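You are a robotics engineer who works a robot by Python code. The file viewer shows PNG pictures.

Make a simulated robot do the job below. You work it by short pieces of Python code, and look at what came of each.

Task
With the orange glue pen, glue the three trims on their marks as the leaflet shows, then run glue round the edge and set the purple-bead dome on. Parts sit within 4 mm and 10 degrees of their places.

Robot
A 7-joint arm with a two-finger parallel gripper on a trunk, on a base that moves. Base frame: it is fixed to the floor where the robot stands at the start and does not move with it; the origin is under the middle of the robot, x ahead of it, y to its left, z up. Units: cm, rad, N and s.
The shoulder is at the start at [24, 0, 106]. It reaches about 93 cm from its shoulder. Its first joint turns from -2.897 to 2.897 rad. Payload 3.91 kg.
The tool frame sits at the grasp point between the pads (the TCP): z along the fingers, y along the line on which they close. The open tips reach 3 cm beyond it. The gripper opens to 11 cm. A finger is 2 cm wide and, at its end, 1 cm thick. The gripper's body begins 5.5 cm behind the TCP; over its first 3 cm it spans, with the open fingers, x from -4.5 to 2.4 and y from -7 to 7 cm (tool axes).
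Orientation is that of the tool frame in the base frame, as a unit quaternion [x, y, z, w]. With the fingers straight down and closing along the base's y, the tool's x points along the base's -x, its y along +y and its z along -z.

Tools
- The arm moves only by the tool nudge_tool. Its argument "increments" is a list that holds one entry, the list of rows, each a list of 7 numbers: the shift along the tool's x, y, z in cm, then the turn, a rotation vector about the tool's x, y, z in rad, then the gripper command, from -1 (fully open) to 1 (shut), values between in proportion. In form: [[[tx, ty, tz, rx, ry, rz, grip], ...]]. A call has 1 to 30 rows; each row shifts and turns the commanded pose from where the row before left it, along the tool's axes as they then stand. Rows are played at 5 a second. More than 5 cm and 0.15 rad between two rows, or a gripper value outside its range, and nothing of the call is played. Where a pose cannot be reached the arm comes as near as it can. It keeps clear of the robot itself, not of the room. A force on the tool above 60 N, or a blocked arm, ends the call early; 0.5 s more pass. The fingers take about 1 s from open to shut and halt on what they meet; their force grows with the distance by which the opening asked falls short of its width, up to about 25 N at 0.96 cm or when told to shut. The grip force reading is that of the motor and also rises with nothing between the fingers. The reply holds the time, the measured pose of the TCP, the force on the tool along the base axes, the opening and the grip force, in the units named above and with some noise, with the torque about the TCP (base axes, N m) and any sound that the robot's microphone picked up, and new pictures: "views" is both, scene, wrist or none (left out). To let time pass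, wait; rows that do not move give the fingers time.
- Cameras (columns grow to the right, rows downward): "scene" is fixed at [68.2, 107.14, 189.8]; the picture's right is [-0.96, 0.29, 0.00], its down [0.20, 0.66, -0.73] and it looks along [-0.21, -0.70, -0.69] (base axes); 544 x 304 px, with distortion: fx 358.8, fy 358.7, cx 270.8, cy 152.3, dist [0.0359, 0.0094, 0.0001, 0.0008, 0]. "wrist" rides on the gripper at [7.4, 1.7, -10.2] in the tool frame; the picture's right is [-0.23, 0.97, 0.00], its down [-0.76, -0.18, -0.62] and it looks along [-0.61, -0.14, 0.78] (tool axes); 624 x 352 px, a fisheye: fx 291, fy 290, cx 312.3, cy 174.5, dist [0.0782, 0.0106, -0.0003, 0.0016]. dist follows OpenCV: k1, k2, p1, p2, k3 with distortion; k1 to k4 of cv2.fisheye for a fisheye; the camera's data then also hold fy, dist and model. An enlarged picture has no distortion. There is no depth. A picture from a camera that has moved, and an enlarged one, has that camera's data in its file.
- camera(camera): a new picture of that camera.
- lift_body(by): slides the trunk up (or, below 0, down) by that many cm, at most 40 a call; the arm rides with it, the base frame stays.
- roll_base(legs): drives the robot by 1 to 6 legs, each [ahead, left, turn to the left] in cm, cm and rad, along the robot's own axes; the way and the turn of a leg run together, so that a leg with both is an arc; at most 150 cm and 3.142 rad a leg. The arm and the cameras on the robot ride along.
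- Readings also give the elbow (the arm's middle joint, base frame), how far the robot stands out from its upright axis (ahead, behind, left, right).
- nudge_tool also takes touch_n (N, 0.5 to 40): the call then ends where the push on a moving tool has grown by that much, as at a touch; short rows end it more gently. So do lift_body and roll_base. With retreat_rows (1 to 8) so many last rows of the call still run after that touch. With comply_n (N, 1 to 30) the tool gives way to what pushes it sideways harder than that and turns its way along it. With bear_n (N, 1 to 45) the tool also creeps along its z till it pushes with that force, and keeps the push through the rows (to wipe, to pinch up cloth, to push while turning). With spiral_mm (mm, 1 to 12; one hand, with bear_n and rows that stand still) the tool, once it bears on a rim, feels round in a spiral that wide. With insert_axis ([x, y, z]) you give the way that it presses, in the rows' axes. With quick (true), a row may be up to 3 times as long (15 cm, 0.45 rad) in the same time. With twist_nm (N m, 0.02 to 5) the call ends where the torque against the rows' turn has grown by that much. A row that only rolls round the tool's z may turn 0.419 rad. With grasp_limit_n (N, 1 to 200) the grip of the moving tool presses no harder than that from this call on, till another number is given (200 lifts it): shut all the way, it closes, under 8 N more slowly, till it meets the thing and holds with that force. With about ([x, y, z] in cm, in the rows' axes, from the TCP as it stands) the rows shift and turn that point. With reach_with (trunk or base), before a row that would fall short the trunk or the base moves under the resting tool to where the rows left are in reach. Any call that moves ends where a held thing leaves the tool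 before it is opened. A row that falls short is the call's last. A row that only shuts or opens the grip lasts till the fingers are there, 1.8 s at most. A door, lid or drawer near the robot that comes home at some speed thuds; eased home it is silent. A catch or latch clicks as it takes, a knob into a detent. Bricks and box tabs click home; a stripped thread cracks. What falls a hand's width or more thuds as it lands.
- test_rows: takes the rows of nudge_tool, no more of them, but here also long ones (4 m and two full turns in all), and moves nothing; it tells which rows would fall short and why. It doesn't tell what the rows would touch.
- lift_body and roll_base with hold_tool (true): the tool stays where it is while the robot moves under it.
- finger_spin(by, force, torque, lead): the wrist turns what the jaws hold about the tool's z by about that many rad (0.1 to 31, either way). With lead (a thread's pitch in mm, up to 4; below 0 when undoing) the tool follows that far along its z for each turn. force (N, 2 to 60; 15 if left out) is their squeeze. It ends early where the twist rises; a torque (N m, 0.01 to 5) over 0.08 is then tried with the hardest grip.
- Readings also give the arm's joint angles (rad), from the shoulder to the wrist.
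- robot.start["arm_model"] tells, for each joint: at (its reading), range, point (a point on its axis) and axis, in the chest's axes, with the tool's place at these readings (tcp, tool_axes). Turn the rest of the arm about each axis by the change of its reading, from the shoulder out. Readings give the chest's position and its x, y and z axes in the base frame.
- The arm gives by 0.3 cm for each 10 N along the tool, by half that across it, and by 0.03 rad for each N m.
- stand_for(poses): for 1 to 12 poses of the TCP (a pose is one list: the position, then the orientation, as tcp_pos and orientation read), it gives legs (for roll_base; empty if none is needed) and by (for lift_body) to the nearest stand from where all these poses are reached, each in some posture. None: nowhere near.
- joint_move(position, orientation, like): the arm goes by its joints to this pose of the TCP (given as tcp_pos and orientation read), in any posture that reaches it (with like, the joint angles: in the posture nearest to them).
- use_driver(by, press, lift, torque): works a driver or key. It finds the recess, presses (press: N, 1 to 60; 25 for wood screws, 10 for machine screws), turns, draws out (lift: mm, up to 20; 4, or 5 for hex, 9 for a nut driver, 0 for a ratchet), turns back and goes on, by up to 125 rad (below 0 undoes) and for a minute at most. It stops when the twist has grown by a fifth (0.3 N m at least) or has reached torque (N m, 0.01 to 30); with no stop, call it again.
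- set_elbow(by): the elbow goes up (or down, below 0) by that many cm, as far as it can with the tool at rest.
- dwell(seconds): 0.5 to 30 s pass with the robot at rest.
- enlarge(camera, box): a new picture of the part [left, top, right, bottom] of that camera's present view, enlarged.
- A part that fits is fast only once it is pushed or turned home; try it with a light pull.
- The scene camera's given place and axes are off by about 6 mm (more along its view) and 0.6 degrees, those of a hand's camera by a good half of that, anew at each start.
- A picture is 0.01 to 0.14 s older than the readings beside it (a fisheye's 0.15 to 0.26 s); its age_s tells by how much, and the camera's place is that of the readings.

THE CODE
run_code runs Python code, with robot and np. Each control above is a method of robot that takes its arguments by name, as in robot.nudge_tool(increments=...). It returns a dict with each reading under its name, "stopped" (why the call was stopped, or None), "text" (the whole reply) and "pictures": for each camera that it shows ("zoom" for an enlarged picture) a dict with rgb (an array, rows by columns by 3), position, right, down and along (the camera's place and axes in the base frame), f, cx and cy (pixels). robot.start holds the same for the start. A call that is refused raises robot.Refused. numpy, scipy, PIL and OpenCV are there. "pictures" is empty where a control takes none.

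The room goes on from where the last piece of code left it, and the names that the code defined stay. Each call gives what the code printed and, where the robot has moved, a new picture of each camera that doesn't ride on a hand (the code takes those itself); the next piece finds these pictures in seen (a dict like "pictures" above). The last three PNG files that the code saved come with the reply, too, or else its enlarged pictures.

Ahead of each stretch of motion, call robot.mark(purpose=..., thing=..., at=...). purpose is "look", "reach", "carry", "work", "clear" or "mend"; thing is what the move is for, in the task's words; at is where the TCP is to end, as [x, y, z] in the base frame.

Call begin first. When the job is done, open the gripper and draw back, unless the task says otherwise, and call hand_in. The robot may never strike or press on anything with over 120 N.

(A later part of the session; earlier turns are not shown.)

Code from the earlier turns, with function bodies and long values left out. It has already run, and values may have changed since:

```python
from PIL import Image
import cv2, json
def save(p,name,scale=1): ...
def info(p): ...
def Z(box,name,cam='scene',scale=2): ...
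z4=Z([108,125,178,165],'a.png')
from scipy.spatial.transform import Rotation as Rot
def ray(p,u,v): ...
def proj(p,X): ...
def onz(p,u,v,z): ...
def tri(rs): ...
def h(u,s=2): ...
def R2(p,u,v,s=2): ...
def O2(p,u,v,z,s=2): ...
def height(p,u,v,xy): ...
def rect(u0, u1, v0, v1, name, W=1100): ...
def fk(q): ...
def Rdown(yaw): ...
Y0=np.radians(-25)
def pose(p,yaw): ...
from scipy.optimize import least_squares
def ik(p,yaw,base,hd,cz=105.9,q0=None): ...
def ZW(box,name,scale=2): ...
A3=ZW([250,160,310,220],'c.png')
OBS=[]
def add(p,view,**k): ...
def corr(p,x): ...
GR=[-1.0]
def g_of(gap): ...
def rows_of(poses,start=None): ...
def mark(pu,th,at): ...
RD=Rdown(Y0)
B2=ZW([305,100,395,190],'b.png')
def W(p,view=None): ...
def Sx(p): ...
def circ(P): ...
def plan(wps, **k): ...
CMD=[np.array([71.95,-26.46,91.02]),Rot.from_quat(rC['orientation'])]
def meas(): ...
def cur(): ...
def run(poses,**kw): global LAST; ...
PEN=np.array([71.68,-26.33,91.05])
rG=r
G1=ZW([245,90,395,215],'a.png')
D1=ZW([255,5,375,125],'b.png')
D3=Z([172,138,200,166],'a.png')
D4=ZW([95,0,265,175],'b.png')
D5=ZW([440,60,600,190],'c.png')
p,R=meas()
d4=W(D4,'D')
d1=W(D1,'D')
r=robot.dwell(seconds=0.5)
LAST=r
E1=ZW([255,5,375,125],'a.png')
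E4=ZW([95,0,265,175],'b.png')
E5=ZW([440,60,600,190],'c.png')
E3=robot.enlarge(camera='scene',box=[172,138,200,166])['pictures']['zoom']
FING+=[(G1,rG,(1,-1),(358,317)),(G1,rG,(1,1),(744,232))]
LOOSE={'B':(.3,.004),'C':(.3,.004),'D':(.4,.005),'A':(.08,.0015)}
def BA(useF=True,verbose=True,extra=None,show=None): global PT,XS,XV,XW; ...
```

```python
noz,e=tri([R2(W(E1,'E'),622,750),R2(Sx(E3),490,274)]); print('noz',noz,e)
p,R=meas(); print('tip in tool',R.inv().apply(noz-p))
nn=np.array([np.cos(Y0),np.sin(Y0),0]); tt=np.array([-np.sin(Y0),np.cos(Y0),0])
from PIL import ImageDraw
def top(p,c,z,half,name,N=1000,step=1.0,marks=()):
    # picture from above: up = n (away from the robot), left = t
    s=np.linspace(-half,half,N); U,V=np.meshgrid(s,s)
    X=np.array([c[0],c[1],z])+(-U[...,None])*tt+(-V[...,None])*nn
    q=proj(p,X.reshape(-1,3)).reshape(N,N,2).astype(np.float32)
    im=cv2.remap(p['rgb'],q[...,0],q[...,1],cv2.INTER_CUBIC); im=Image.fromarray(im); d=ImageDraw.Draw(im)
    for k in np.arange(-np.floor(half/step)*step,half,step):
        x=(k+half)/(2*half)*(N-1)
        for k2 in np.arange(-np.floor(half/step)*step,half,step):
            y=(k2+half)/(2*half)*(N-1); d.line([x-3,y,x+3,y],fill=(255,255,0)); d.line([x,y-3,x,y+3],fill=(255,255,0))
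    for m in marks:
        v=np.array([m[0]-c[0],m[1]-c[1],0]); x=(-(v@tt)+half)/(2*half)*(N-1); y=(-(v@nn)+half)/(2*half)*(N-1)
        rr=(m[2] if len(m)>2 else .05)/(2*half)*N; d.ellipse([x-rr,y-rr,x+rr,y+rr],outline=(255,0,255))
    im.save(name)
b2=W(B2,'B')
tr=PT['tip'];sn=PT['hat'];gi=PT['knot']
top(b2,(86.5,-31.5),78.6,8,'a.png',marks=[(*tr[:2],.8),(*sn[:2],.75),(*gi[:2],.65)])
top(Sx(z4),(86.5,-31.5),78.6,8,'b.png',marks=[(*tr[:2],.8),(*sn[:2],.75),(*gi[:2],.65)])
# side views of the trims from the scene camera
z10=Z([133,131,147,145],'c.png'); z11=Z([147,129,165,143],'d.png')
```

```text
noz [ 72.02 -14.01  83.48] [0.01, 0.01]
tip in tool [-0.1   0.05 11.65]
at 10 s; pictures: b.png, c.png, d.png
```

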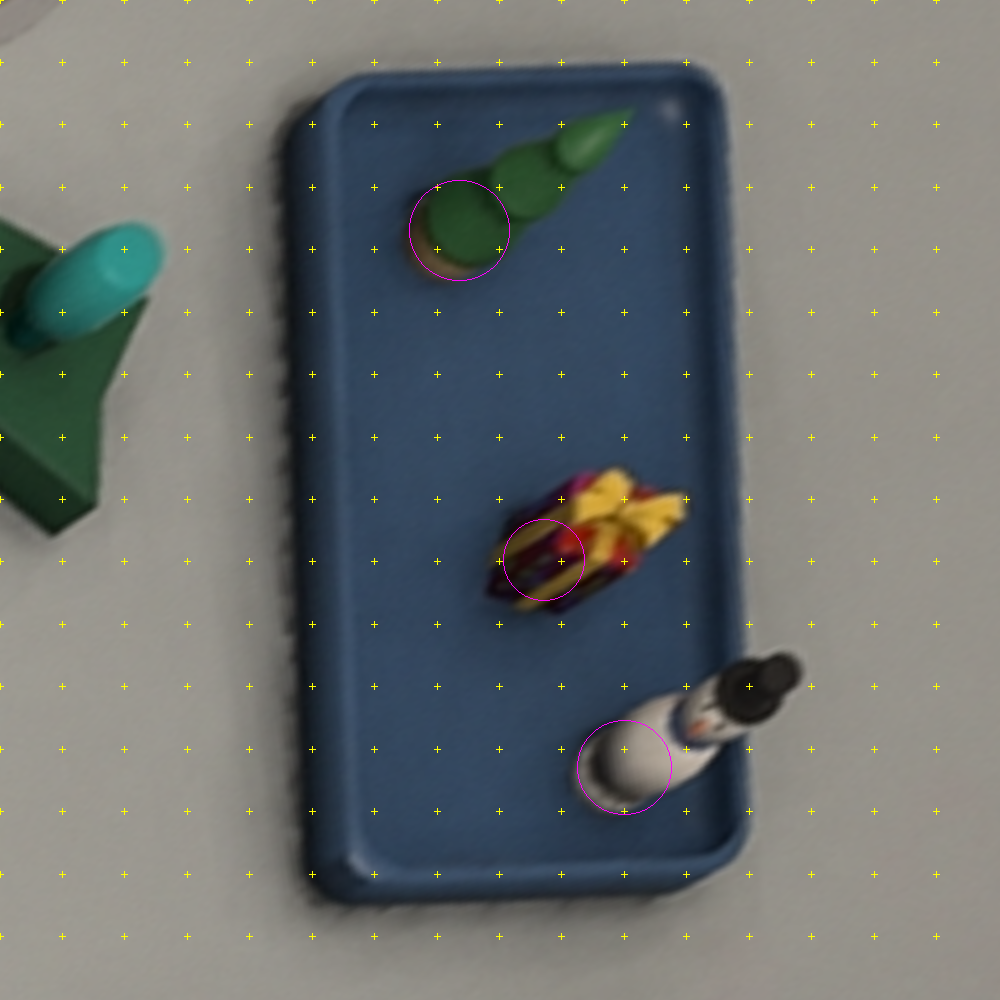

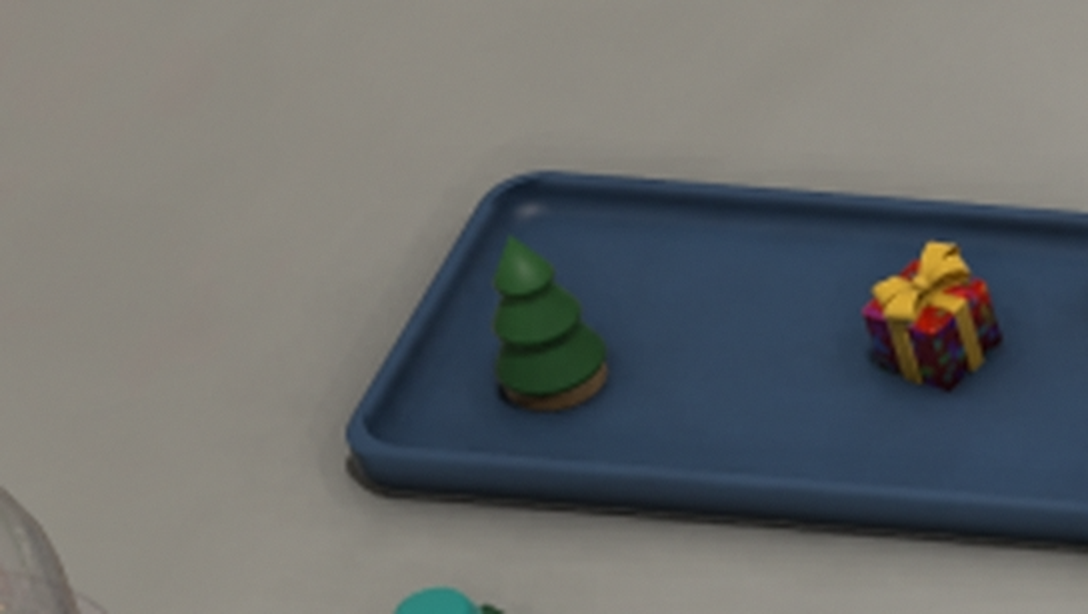

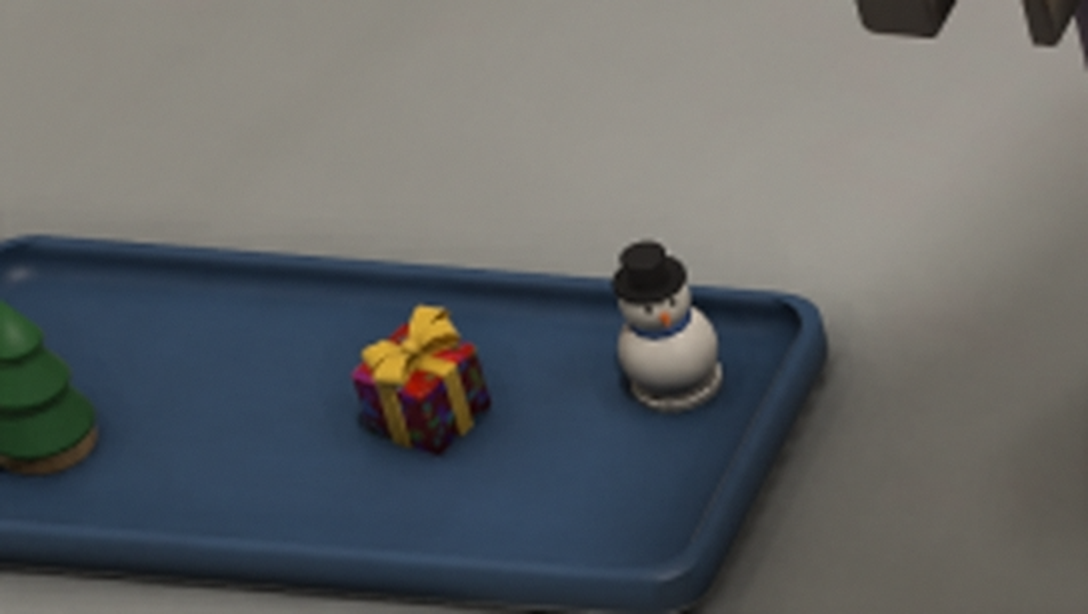

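View /workdir/runs/start0/a.png

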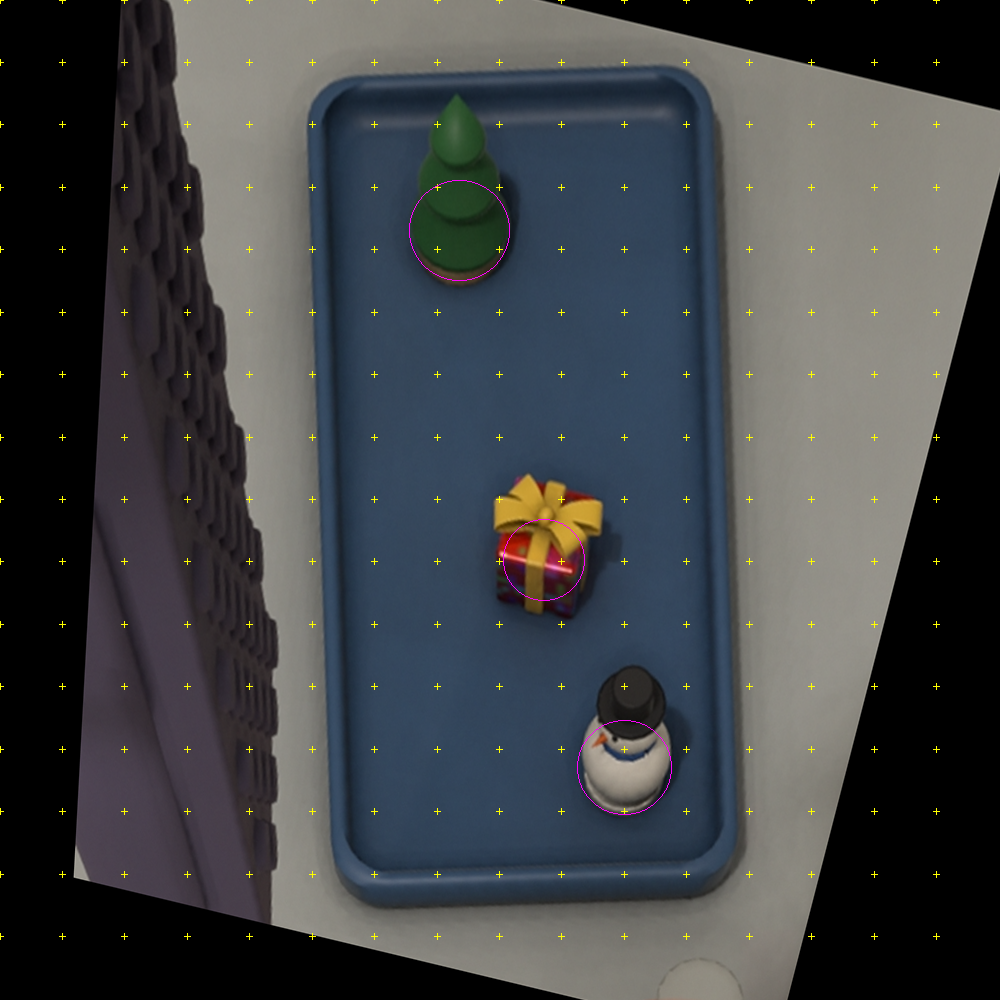

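```python
def side(p,c,name=None,half=1.6,z0=77.8,z1=81.6,pp=160):
    # picture on the upright plane through c that faces the camera
    v=np.array(c[:2])-p['position'][:2]; v/=np.linalg.norm(v); u=np.array([v[1],-v[0],0])
    us=np.arange(-half,half,1/pp); zs=np.arange(z1,z0,-1/pp); U,Zz=np.meshgrid(us,zs)
    X=np.array([c[0],c[1],0])+U[...,None]*u+Zz[...,None]*np.array([0,0,1.])
    q=proj(p,X.reshape(-1,3)).reshape(*U.shape,2).astype(np.float32)
    im=Image.fromarray(cv2.remap(p['rgb'],q[...,0],q[...,1],cv2.INTER_CUBIC)); d=ImageDraw.Draw(im)
    for z in np.arange(np.ceil(z0*2)/2,z1,.5):
        y=(z1-z)*pp; d.text((2,y-10),f'{z:.1f}',fill=(255,255,0))
        for k in np.arange(-np.floor(half*2)/2,half,.5):
            x=(k+half)*pp; d.line([x-3,y,x+3,y],fill=(255,255,0)); d.line([x,y-3,x,y+3],fill=(255,255,0))
    if name: im.save(name)
    return im
def hcat(ims,name):
    Wd=sum(i.width for i in ims); o=Image.new('RGB',(Wd,max(i.height for i in ims))); x=0
    for i in ims: o.paste(i,(x,0)); x+=i.width
    o.save(name)
hcat([side(Sx(z10),tr,z0=77.2),side(Sx(z11),sn,z0=77.2),side(Sx(z11),gi,z0=77.2)],'b.png')
# gift's bottom corners seen by both cameras
print('gift bottom corner',tri([R2(Sx(z11),441,454),R2(b2,599,549)]),tri([R2(Sx(z11),492,403),R2(b2,476,548)]))
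print('gift top corner',tri([R2(Sx(z11),423,397),R2(b2,609,609)]),tri([R2(Sx(z11),477,350),R2(b2,485,609)]))
print('nose',tri([R2(Sx(z11),666,328),R2(b2,409,379)]), tri([R2(Sx(z11),666,328),R2(W(A3,'A'),428,516)]))
print('eyes',tri([R2(Sx(z11),673,302),R2(b2,374,399)]),tri([R2(Sx(z11),649,309),R2(b2,405,420)]))
```

```text
gift bottom corner (array([ 85.17, -30.8 ,  78.46]), [0.0, 0.0]) (array([ 84.39, -31.79,  78.44]), [0.0, 0.0])
gift top corner (array([ 85.19, -30.83,  79.55]), [0.01, 0.01]) (array([ 84.42, -31.81,  79.47]), [0.04, 0.04])
nose (array([ 81.62, -30.76,  80.03]), [0.02, 0.02]) (array([ 81.63, -30.82,  79.98]), [0.02, 0.02])
eyes (array([ 81.47, -31.08,  80.24]), [0.01, 0.01]) (array([ 81.81, -30.97,  80.28]), [0.0, 0.0])
at 10 s; pictures: b.png
```

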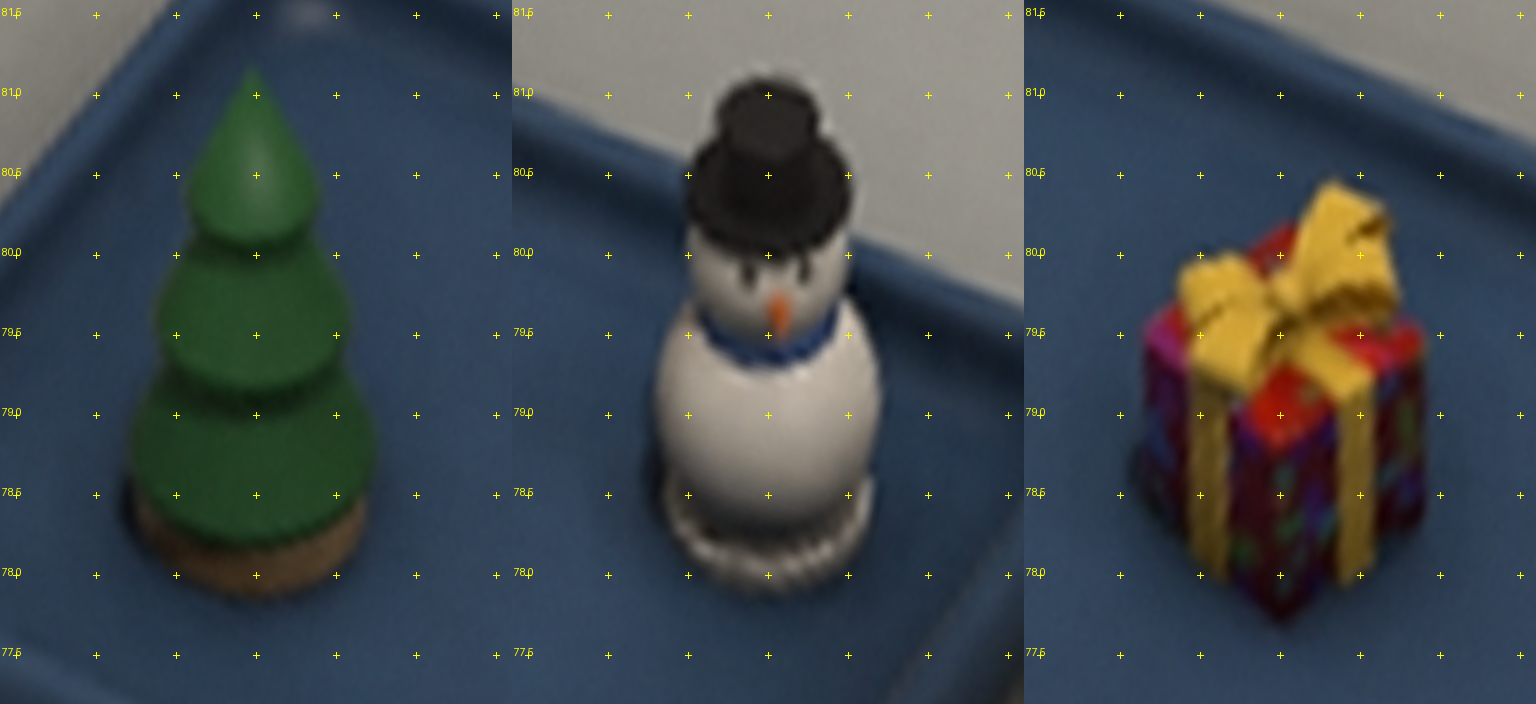

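```python
def tool_pt(pic,rd,uv,axis,val):
    o,d=R2(W(pic),*uv); p=np.array(rd['tcp_pos']);R=Rot.from_quat(rd['orientation'])
    o=R.inv().apply(o-p); d=R.inv().apply(d); return o+d*(val-o[axis])/d[axis]
for uv in [(744,232),(795,220),(850,207),(905,228),(935,300),(962,416),(1036,412),(1090,600),(1215,955)]: print(uv,tool_pt(G1,rG,uv,0,1.0))
e4=W(E4,'E')
for zz in (85.0,85.2,85.4): print('cup',circ([O2(e4,*uv,zz) for uv in [(801,1120),(895,1054),(1020,1150),(935,1229),(838,1066),(980,1085),(838,1192)]]))
print('foot',circ([O2(e4,*uv,78.45) for uv in [(836,905),(980,793),(1183,975),(878,826),(1110,839),(1130,1071)]]))
e1=W(E1,'E'); DC,DR=circ([O2(e1,*uv,PT['g'][2]) for uv in [(232,458),(605,61),(974,445),(340,181),(860,161),(342,742),(860,740)]]); print('disc',DC,DR)
RED=np.mean([PT[k] for k in('r1','r2','r3','r4')],0); print(RED,(RED+PT['g']+PT['b'])/3, np.degrees(np.arctan2(*(PT['r1']+PT['r4']-PT['r2']-PT['r3'])[1::-1])))
for p_,y in [([90.7,-32.7,81.7],0),([81.8,-31.5,81.8],-0.96),([100.2,-28.2,82],0),([72.3,-14,83.2],0)]:
    q,e=ik(p_,Y0+y,(16.46,5.87),-0.434,q0=np.array(rG['joint angles'])); pts=fk(q)[2]
    Rb=Rot.from_euler('z',-0.434); el=np.array([29.14,.05,105.9])+Rb.apply(pts[3]); wr=np.array([29.14,.05,105.9])+Rb.apply(pts[5])
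    s=np.linspace(0,1,50)[:,None]; dmin=np.linalg.norm(el+(wr-el)*s-[71.7,-26.4,95.8],axis=1).min()
    print(q,round(e,3),'elbow',el,'wrist',wr,'to pen top',round(dmin,1))
```

```text
(744, 232) [1.   1.24 2.6 ]
(795, 220) [1.   1.56 2.61]
(850, 207) [1.   1.89 2.62]
(905, 228) [1.   2.18 2.18]
(935, 300) [1.   2.23 1.22]
(962, 416) [ 1.    2.21 -0.08]
(1036, 412) [ 1.    2.57 -0.18]
(1090, 600) [ 1.    2.54 -1.89]
(1215, 955) [ 1.    2.57 -4.27]
cup (array([ 71.71, -26.38]), np.float64(1.7861308513428615))
cup (array([ 71.66, -26.21]), np.float64(1.7689152549712885))
cup (array([ 71.6 , -26.05]), np.float64(1.7516996586040794))
foot (array([ 71.7 , -26.41]), np.float64(3.3749679817023694))
disc [ 70.98 -13.42] 3.390547500262217
[ 69.82 -14.29  80.04] [ 70.99 -13.44  80.04] -24.64156173732641
[ 0.76  1.54 -1.63  1.4  -1.59  1.51 -2.5 ] 0.0 elbow [ 54.69 -36.33 104.63] wrist [ 90.59 -32.59 102.2 ] to pen top 11.1
[ 1.    1.54 -1.64  1.76 -1.61  1.51 -1.43] 0.0 elbow [ 46.48 -39.35 104.6 ] wrist [ 81.69 -31.39 102.3 ] to pen top 10.0
[ 0.44  1.54 -1.62  1.01 -1.57  1.51 -2.57] 0.0 elbow [ 64.   -29.49 104.55] wrist [100.09 -28.09 102.5 ] to pen top 8.8
[ 1.    1.57 -1.64  2.31 -1.62  1.53 -1.83] 0.0 elbow [ 46.56 -39.35 105.52] wrist [ 72.19 -13.89 103.7 ] to pen top 11.9
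at 10 s; pictures: none, as the robot has not moved
```

```python
def lower(p_end,slow=0.45,over=0.5,fast=0.5,fine=0.12,R=None):
    """rows from the commanded pose to p_end: 2.5 cm/s, the last part slowly, and a little beyond"""
    p0,R0=cur(); R=R or R0; a=np.array(p_end)+[0,0,slow]; n=max(1,int(np.ceil(np.linalg.norm(a-p0)/fast)))
    ps=[]
    for i in range(1,n+1):
        s=i/n; sl=min(1,s*1.4); q=p0+(a-p0)*np.array([sl,sl,s]); ps.append((q,Rot.from_rotvec((R*R0.inv()).as_rotvec()*sl)*R0,GR[0]))
    m=int(np.ceil((slow+over)/fine))
    for i in range(1,m+1): ps.append((a-[0,0,fine*i],R,GR[0]))
    return ps
dabG=CMD[0]+PT['g']-noz
print(dabG)
mark('work','glue dab on the green mark',dabG)
r=run(lower(dabG),touch_n=1.5); rF=r
F1=ZW([285,45,345,105],'a.png')
F2=Z([177,150,195,166],'b.png')
```

```text
[ 72.37 -14.03  91.56]
[15 rows] t 9.9->12.6 pos [ 72.39 -13.96  91.69] err [0.02 0.07 0.64] rerr [-0.31  0.19  0.18] F [-0.2, 0.1, 0.4] gap 2.34 gf 24.5 stop stopped in row 11: the force on the tool changed by as much as was asked; the commanded pose now lies on the row's line, as far along as the tool got 
time_s: 12.6
tcp_pos: [72.39, -13.96, 91.69]
orientation: [0.215, 0.977, -0.003, -0.001]
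force: [-0.2, 0.1, 0.4]
moment: [-0.02, -0.02, 0.02]
finger_gap: 2.34
finger_force: 24.5
joint angles: [1.007, 1.749, -1.461, 2.286, -1.365, 1.543, -1.859]
elbow: [46.4, -38.98, 112.8]
joints allow a turn about the tool's z of: [4.887, -1.047]
trunk travel left (down, up): [-57.4, 10.8]
robot x, y, heading: [16.46, 5.87, -0.434]
stands out: [63.8, 34.0, 34.0, 34.6]
chest position: [29.13, 0.05, 105.9]
chest axes: [[0.9079, -0.4193, 0.0], [0.4193, 0.9079, 0.0], [0.0, 0.0, 1.0]]
stopped in row 11: the force on the tool changed by as much as was asked; the commanded pose now lies on the row's line, as far along as the tool got
at 13 s; pictures: scene, a.png, b.png
```

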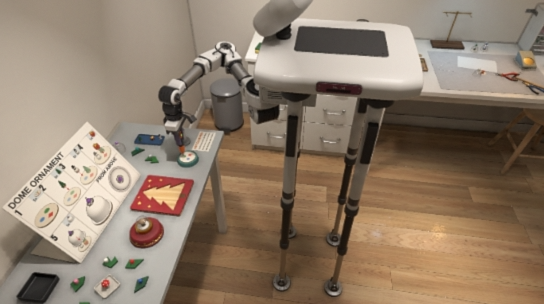

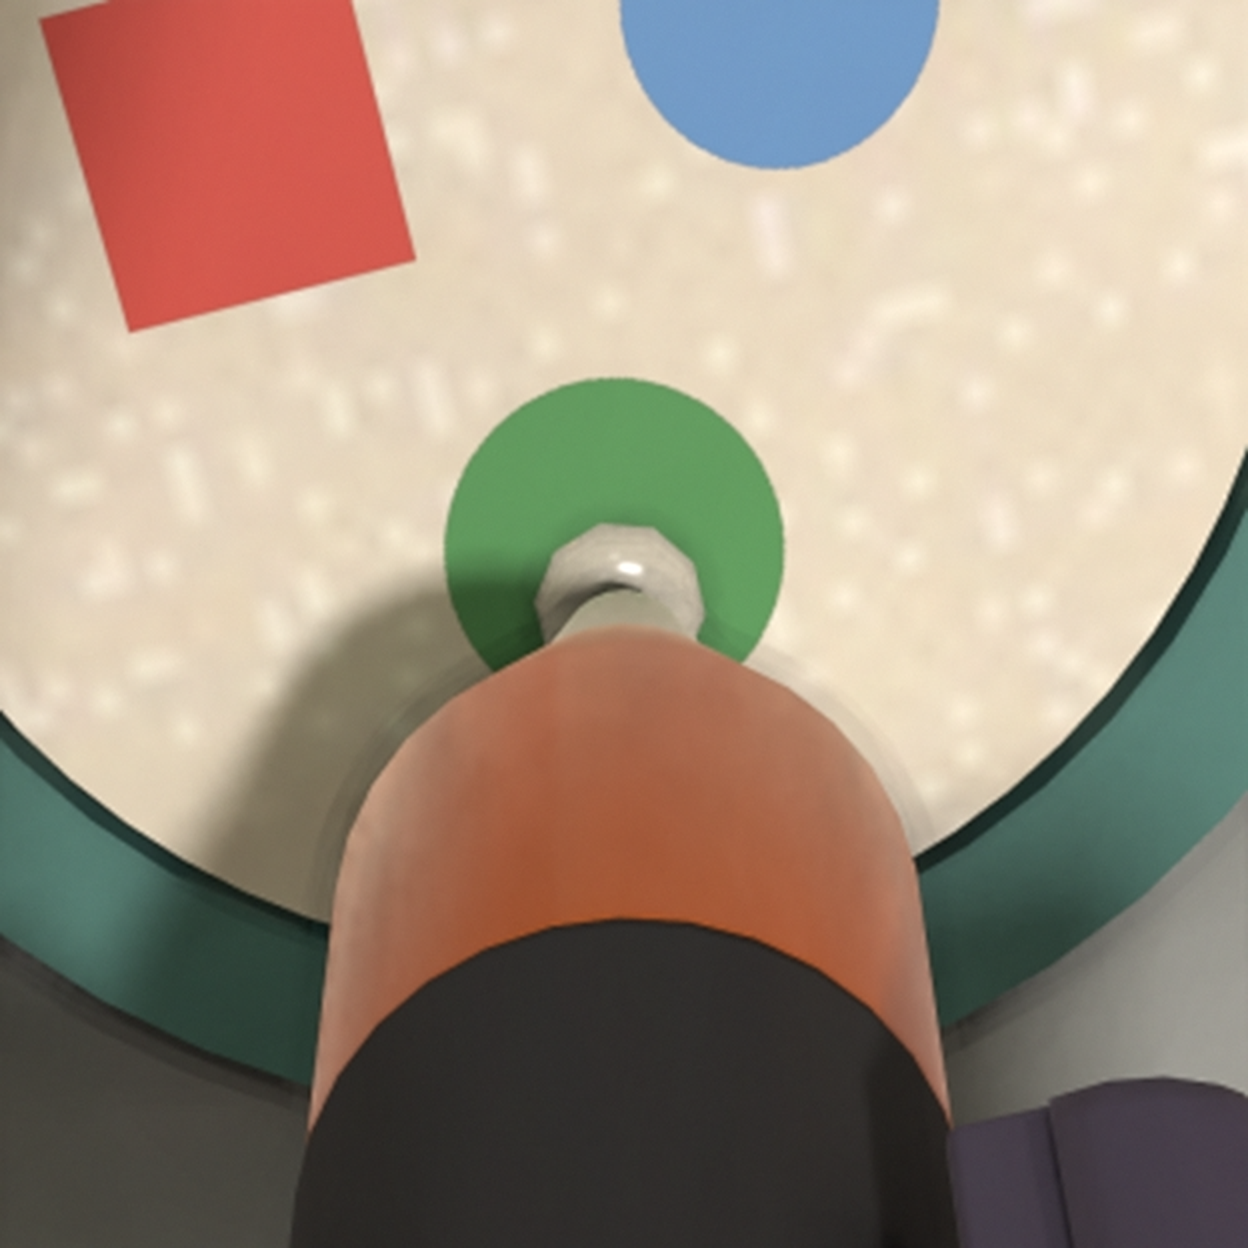

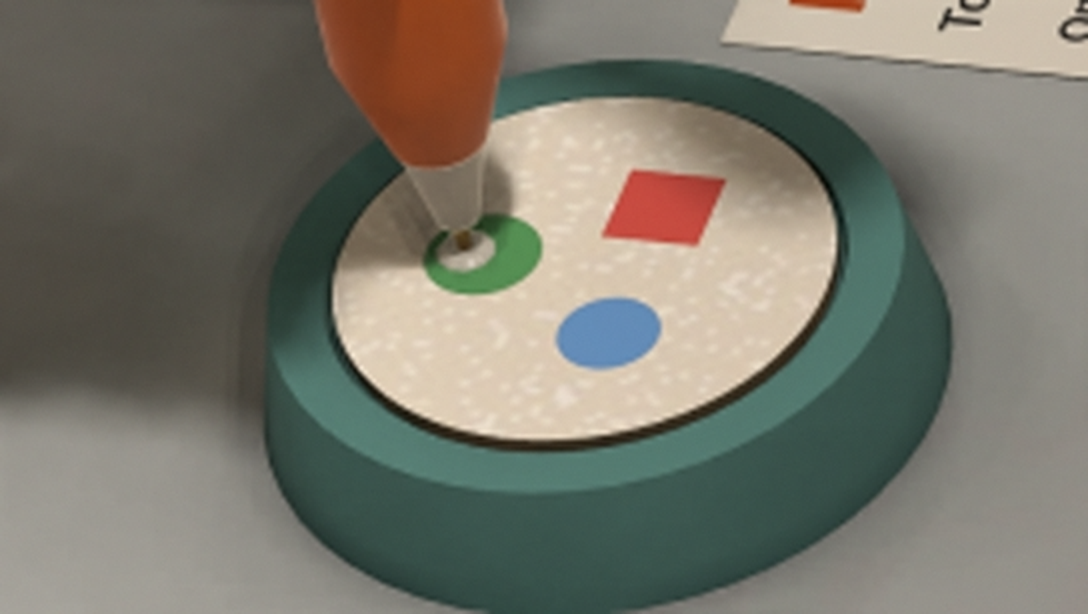

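```python
CMD[0]=np.array([dabG[0],dabG[1],91.68]); CMD[1]=RD
def flow(wps,vmax=4.6,acc=2.0,start=None,still=0):
    """wps: dicts p, R, g (grip from the start of that segment), b (corner blend), v (speed at that point, cm/row), vs (speed on the segment)"""
    p0,R0=cur() if start is None else start[:2]; g=GR[0] if start is None else start[2]
    K=vmax/0.14; S=[np.r_[p0,0,0,0,0]]; gs=[]; R=R0; rv=np.zeros(3)
    for i,w in enumerate(wps):
        if w.get('R') is not None: rv=rv+(w['R']*R.inv()).as_rotvec(); R=w['R']
        g=w.get('g',g); gs.append(g); S.append(np.r_[w['p'],rv*K,i+1])
    S=np.array(S); pts=[S[0]]; 
    for i in range(1,len(S)-1):
        a,b,c=S[i-1],S[i],S[i+1]; la,lc=np.linalg.norm((b-a)[:3])+1e-6,np.linalg.norm((c-b)[:3])+1e-6; bl=wps[i-1].get('b',3)
        u,v=b+(a-b)*min(bl/la,.5 if i>1 else .9),b+(c-b)*min(bl/lc,.5 if i<len(S)-2 else .9)
        for t in np.linspace(0,1,15): pts.append((1-t)**2*u+2*t*(1-t)*b+t*t*v)
    pts.append(S[-1]); pts=np.array(pts); d=np.diff(pts,axis=0)
    L=np.r_[0,np.cumsum(np.maximum(np.linalg.norm(d[:,:3],axis=1),np.linalg.norm(d[:,3:6],axis=1))+1e-9)]
    s=np.linspace(0,L[-1],600); ds=s[1]; seg=np.interp(s,L,pts[:,6])
    v=np.array([wps[int(np.clip(np.ceil(x)-1,0,len(wps)-1))].get('vs',vmax) for x in seg],float)
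    for i,w in enumerate(wps[:-1]):
        if 'v' in w: j=np.argmin(abs(seg-(i+1))); v[j]=min(v[j],w['v'])
    v[0]=0.8; v[-1]=wps[-1].get('v',0.15)
    for j in range(1,600): v[j]=min(v[j],np.sqrt(v[j-1]**2+2*acc*ds))
    for j in range(598,-1,-1): v[j]=min(v[j],np.sqrt(v[j+1]**2+2*acc*0.8*ds))
    t=np.r_[0,np.cumsum(2*ds/(v[1:]+v[:-1]))]; n=int(np.ceil(t[-1]-0.05))
    ss=np.interp(np.arange(1,n+1)/n*t[-1],t,s); Q=np.stack([np.interp(ss,L,pts[:,j]) for j in range(7)],1)
    out=[(q[:3],Rot.from_rotvec(q[3:6]/K)*R0,gs[int(np.clip(np.ceil(q[6]-1e-6)-1,0,len(gs)-1))]) for q in Q]
    return out+[out[-1]]*still
def run(poses,**kw):
    global LAST
    rows=rows_of(poses); t0=LAST['time_s']; p0=CMD[0].copy()
    r=robot.nudge_tool(increments=[rows],**kw); LAST=r; GR[0]=rows[-1][6]
    p,R=meas()
    if r['stopped']:
        P=np.array([p0]+[q[0] for q in poses]); best=None
        for i in range(len(poses)):
            d=P[i+1]-P[i]; s=np.clip((p-P[i])@d/max(d@d,1e-9),0,1); X=P[i]+s*d; e=np.linalg.norm(X-p)
            if best is None or e<best[0]: best=(e,X,poses[i][1],poses[i][2])
        CMD[0],CMD[1]=best[1],best[2]; GR[0]=best[3]
    else: CMD[0],CMD[1]=np.array(poses[-1][0]),poses[-1][1]
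    print(f"[{len(rows)} rows] t {t0}->{r['time_s']} pos {p} err {p-CMD[0]} rerr {np.degrees((R*CMD[1].inv()).as_rotvec())} F {r['force']} gap {r['finger_gap']} gf {r['finger_force']} stop {r['stopped']}", [l for l in r['text'].split('\n') if 'sound' in l or 'short' in l or 'heard' in l])
    return r
UP=np.array([0,0,1.])
def pen_back(open_gap=4.4):
    p0=CMD[0]
    ps=flow([dict(p=p0+UP*(99.2-p0[2]),b=4.5),dict(p=PEN+UP*8.8,b=2.0,v=2.0),dict(p=PEN+UP*0.12,R=None,vs=3.2)])
    return ps+[(ps[-1][0],ps[-1][1],g_of(open_gap))]
TREE=np.array([90.67,-32.74,81.68])
ps1=pen_back()
hovT=TREE+UP*3.5
ps2=flow([dict(p=PEN+UP*2.2+nn*0.8,b=1.5),dict(p=PEN+UP*3+nn*6,b=3),dict(p=hovT+UP*5.5-nn*3,g=g_of(2.15),b=5),dict(p=hovT)],start=ps1[-1],still=2)
for q in ps1+ps2: print(q[0],round(q[2],2))
print(robot.test_rows(increments=[rows_of(ps1+ps2)[:30]])['text'])
```

```text
[ 72.37 -14.03  93.4 ] 1.0
[ 72.35 -14.41  96.97] 1.0
[ 72.16 -17.9   99.38] 1.0
[ 71.91 -22.22  99.63] 1.0
[ 71.74 -25.27  99.65] 1.0
[ 71.68 -26.33  97.59] 1.0
[ 71.68 -26.33  94.48] 1.0
[ 71.68 -26.33  92.07] 1.0
[ 71.68 -26.33  91.17] 1.0
[ 71.68 -26.33  91.17] 0.2
[ 72.31 -26.62  92.62] 0.2
[ 75.1  -27.92  93.7 ] 0.2
[ 79.11 -29.33  93.41] 0.61
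[ 83.1  -30.31  92.19] 0.61
[ 86.82 -31.29  90.35] 0.61
[ 89.23 -32.11  87.8 ] 0.61
[ 90.31 -32.57  85.91] 0.61
[ 90.67 -32.74  85.18] 0.61
[ 90.67 -32.74  85.18] 0.61
[ 90.67 -32.74  85.18] 0.61
every row is in reach
at 13 s; pictures: scene
```

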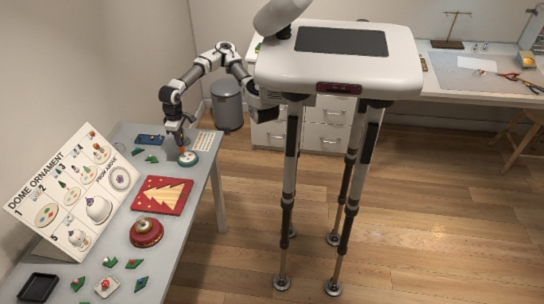

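```python
def pen_back(open_gap=4.4):
    p0=CMD[0]
    ps=flow([dict(p=p0+UP*(99.6-p0[2]),b=4.5),dict(p=PEN+UP*9.2,b=1.6,v=1.5),dict(p=PEN+UP*0.12,R=None,vs=3.0)])
    return ps+[(ps[-1][0],ps[-1][1],g_of(open_gap))]
mark('carry','orange glue pen',PEN+UP*.12)
r=run(pen_back())
H0=ZW([230,20,400,215],'a.png')
ok=(r['stopped'] is None) and abs(r['force'][2])<5 and r['finger_gap']>3.5
if ok:
    mark('reach','tree trim',hovT)
    r=run(flow([dict(p=PEN+UP*2.2+nn*0.8,b=1.5),dict(p=PEN+UP*3+nn*6,b=3),dict(p=hovT+UP*5.5-nn*3,g=g_of(2.15),b=5),dict(p=hovT)],still=2)); rH=r
    H1=ZW([265,55,365,155],'b.png')
    wH=robot.camera(camera='wrist')['pictures']['wrist']; save(wH,'c.png',2)
```

```text
[11 rows] t 12.6->15.3 pos [ 71.68 -26.38  91.11] err [ 0.   -0.05 -0.06] rerr [-0.27 -0.17  0.29] F [-0.2, 0.1, -0.2] gap 4.43 gf 0.1 stop None []
[10 rows] t 15.3->17.4 pos [ 90.59 -32.72  85.19] err [-0.08  0.02  0.01] rerr [-0.09  0.14  0.29] F [-0.5, 0.0, -0.3] gap 2.16 gf 0.1 stop None []
at 17 s; pictures: scene, a.png, b.png, c.png
```

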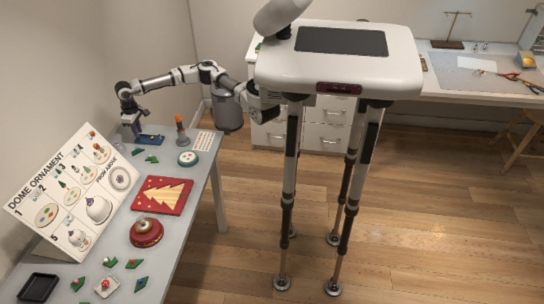

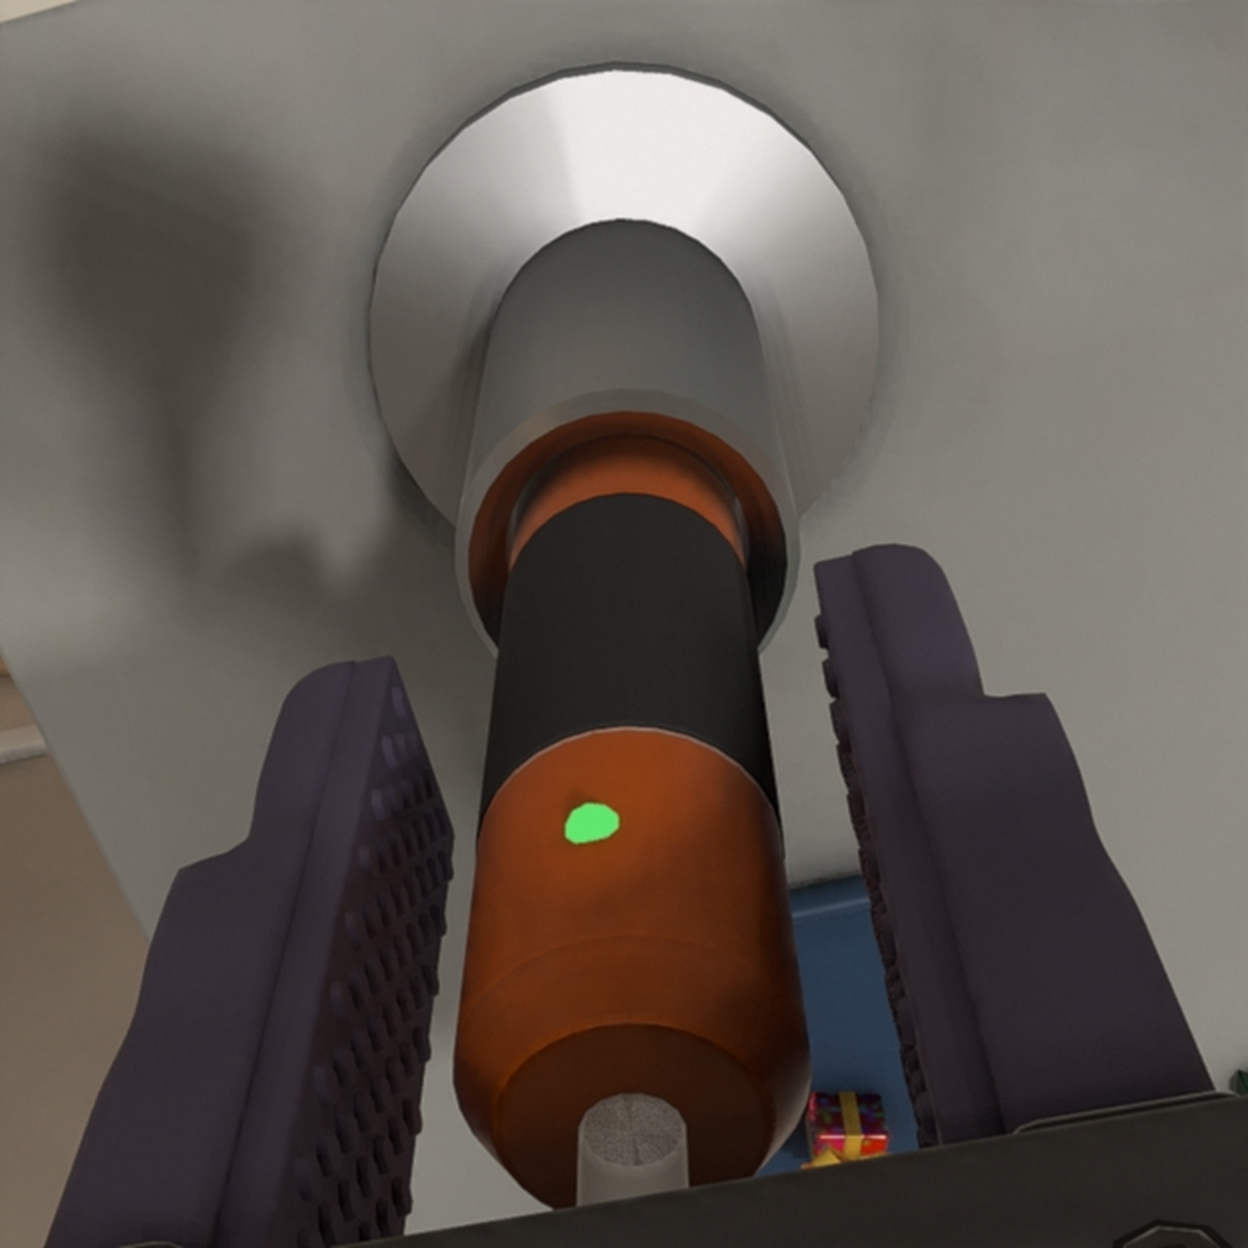

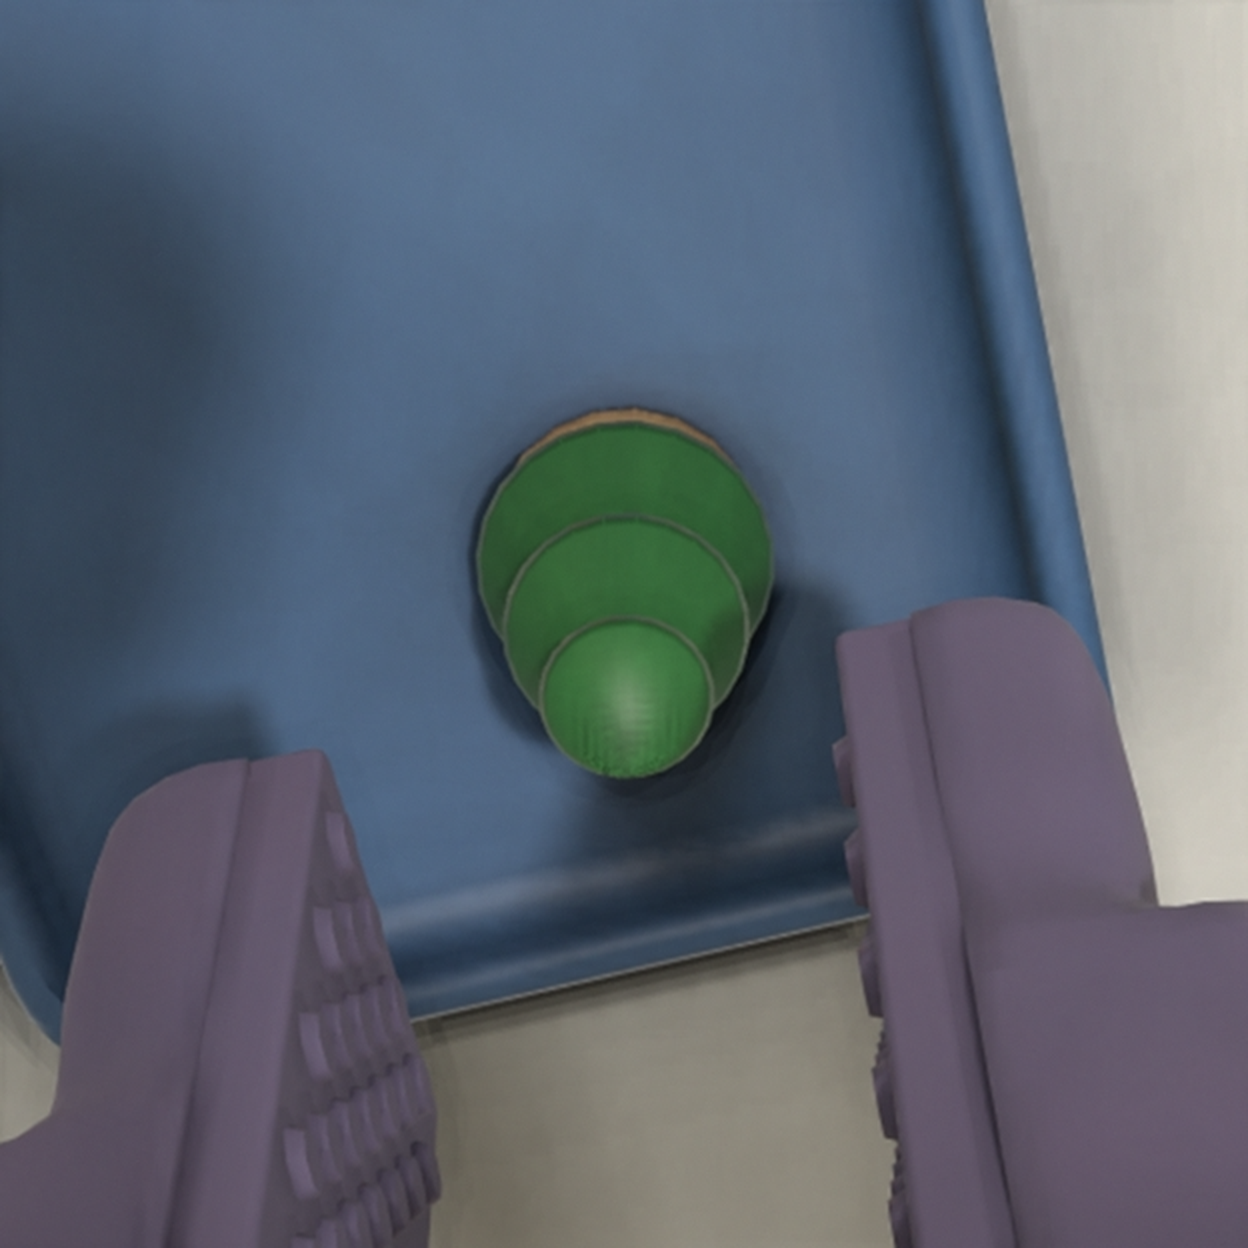

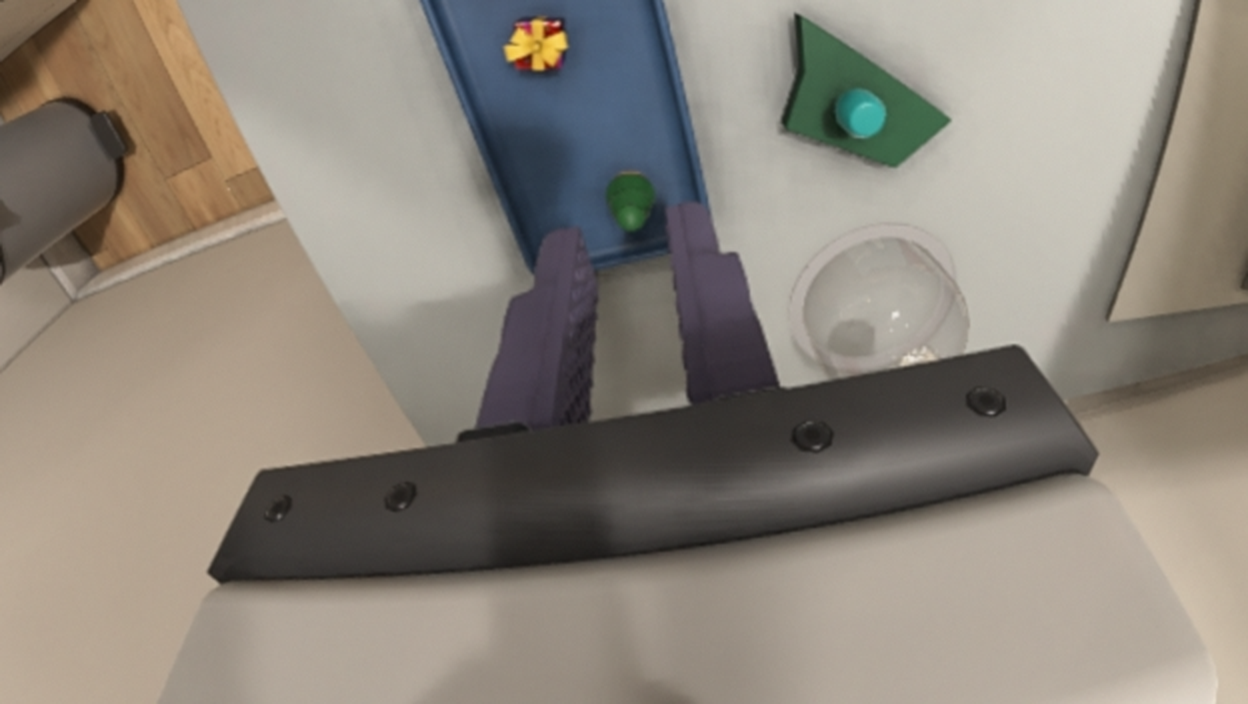

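```python
H2=ZW([390,105,490,195],'a.png')
H3=ZW([235,0,300,45],'b.png')
h1=W(H1)
print('tier1',circ([O2(h1,*uv,78.8) for uv in [(478,555),(625,422),(774,560),(520,463),(730,465),(497,625),(755,628)]]))
print('tier2',circ([O2(h1,*uv,79.6) for uv in [(503,630),(625,515),(749,630),(538,548),(712,548),(525,695),(728,695)]]))
print('tier3',circ([O2(h1,*uv,80.35) for uv in [(541,697),(627,618),(713,697),(566,641),(688,641),(565,752),(690,752)]]))
c=O2(h1,626,560,78.8)
for uv in [(925,100),(1003,100),(985,400),(1060,400)]: X=O2(h1,*uv,78.88); print('rim',(X-c)@tt,(X-c)@nn)
p,R=meas(); print(p,R.inv().apply(c-p))
```

```text
tier1 (array([ 90.72, -32.62]), np.float64(0.7769089846472292))
tier2 (array([ 90.74, -32.63]), np.float64(0.6283979519615946))
tier3 (array([ 90.74, -32.63]), np.float64(0.42470144510688224))
rim 1.9249130084048163 -1.99519816013705
rim 2.292040534280866 -1.9114477679168533
rim 1.9798979237142764 -0.46590267065292074
rim 2.352609542173778 -0.38108450317461057
[ 90.59 -32.72  85.19] [-0.06  0.17  6.39]
at 17 s; pictures: a.png, b.png
```

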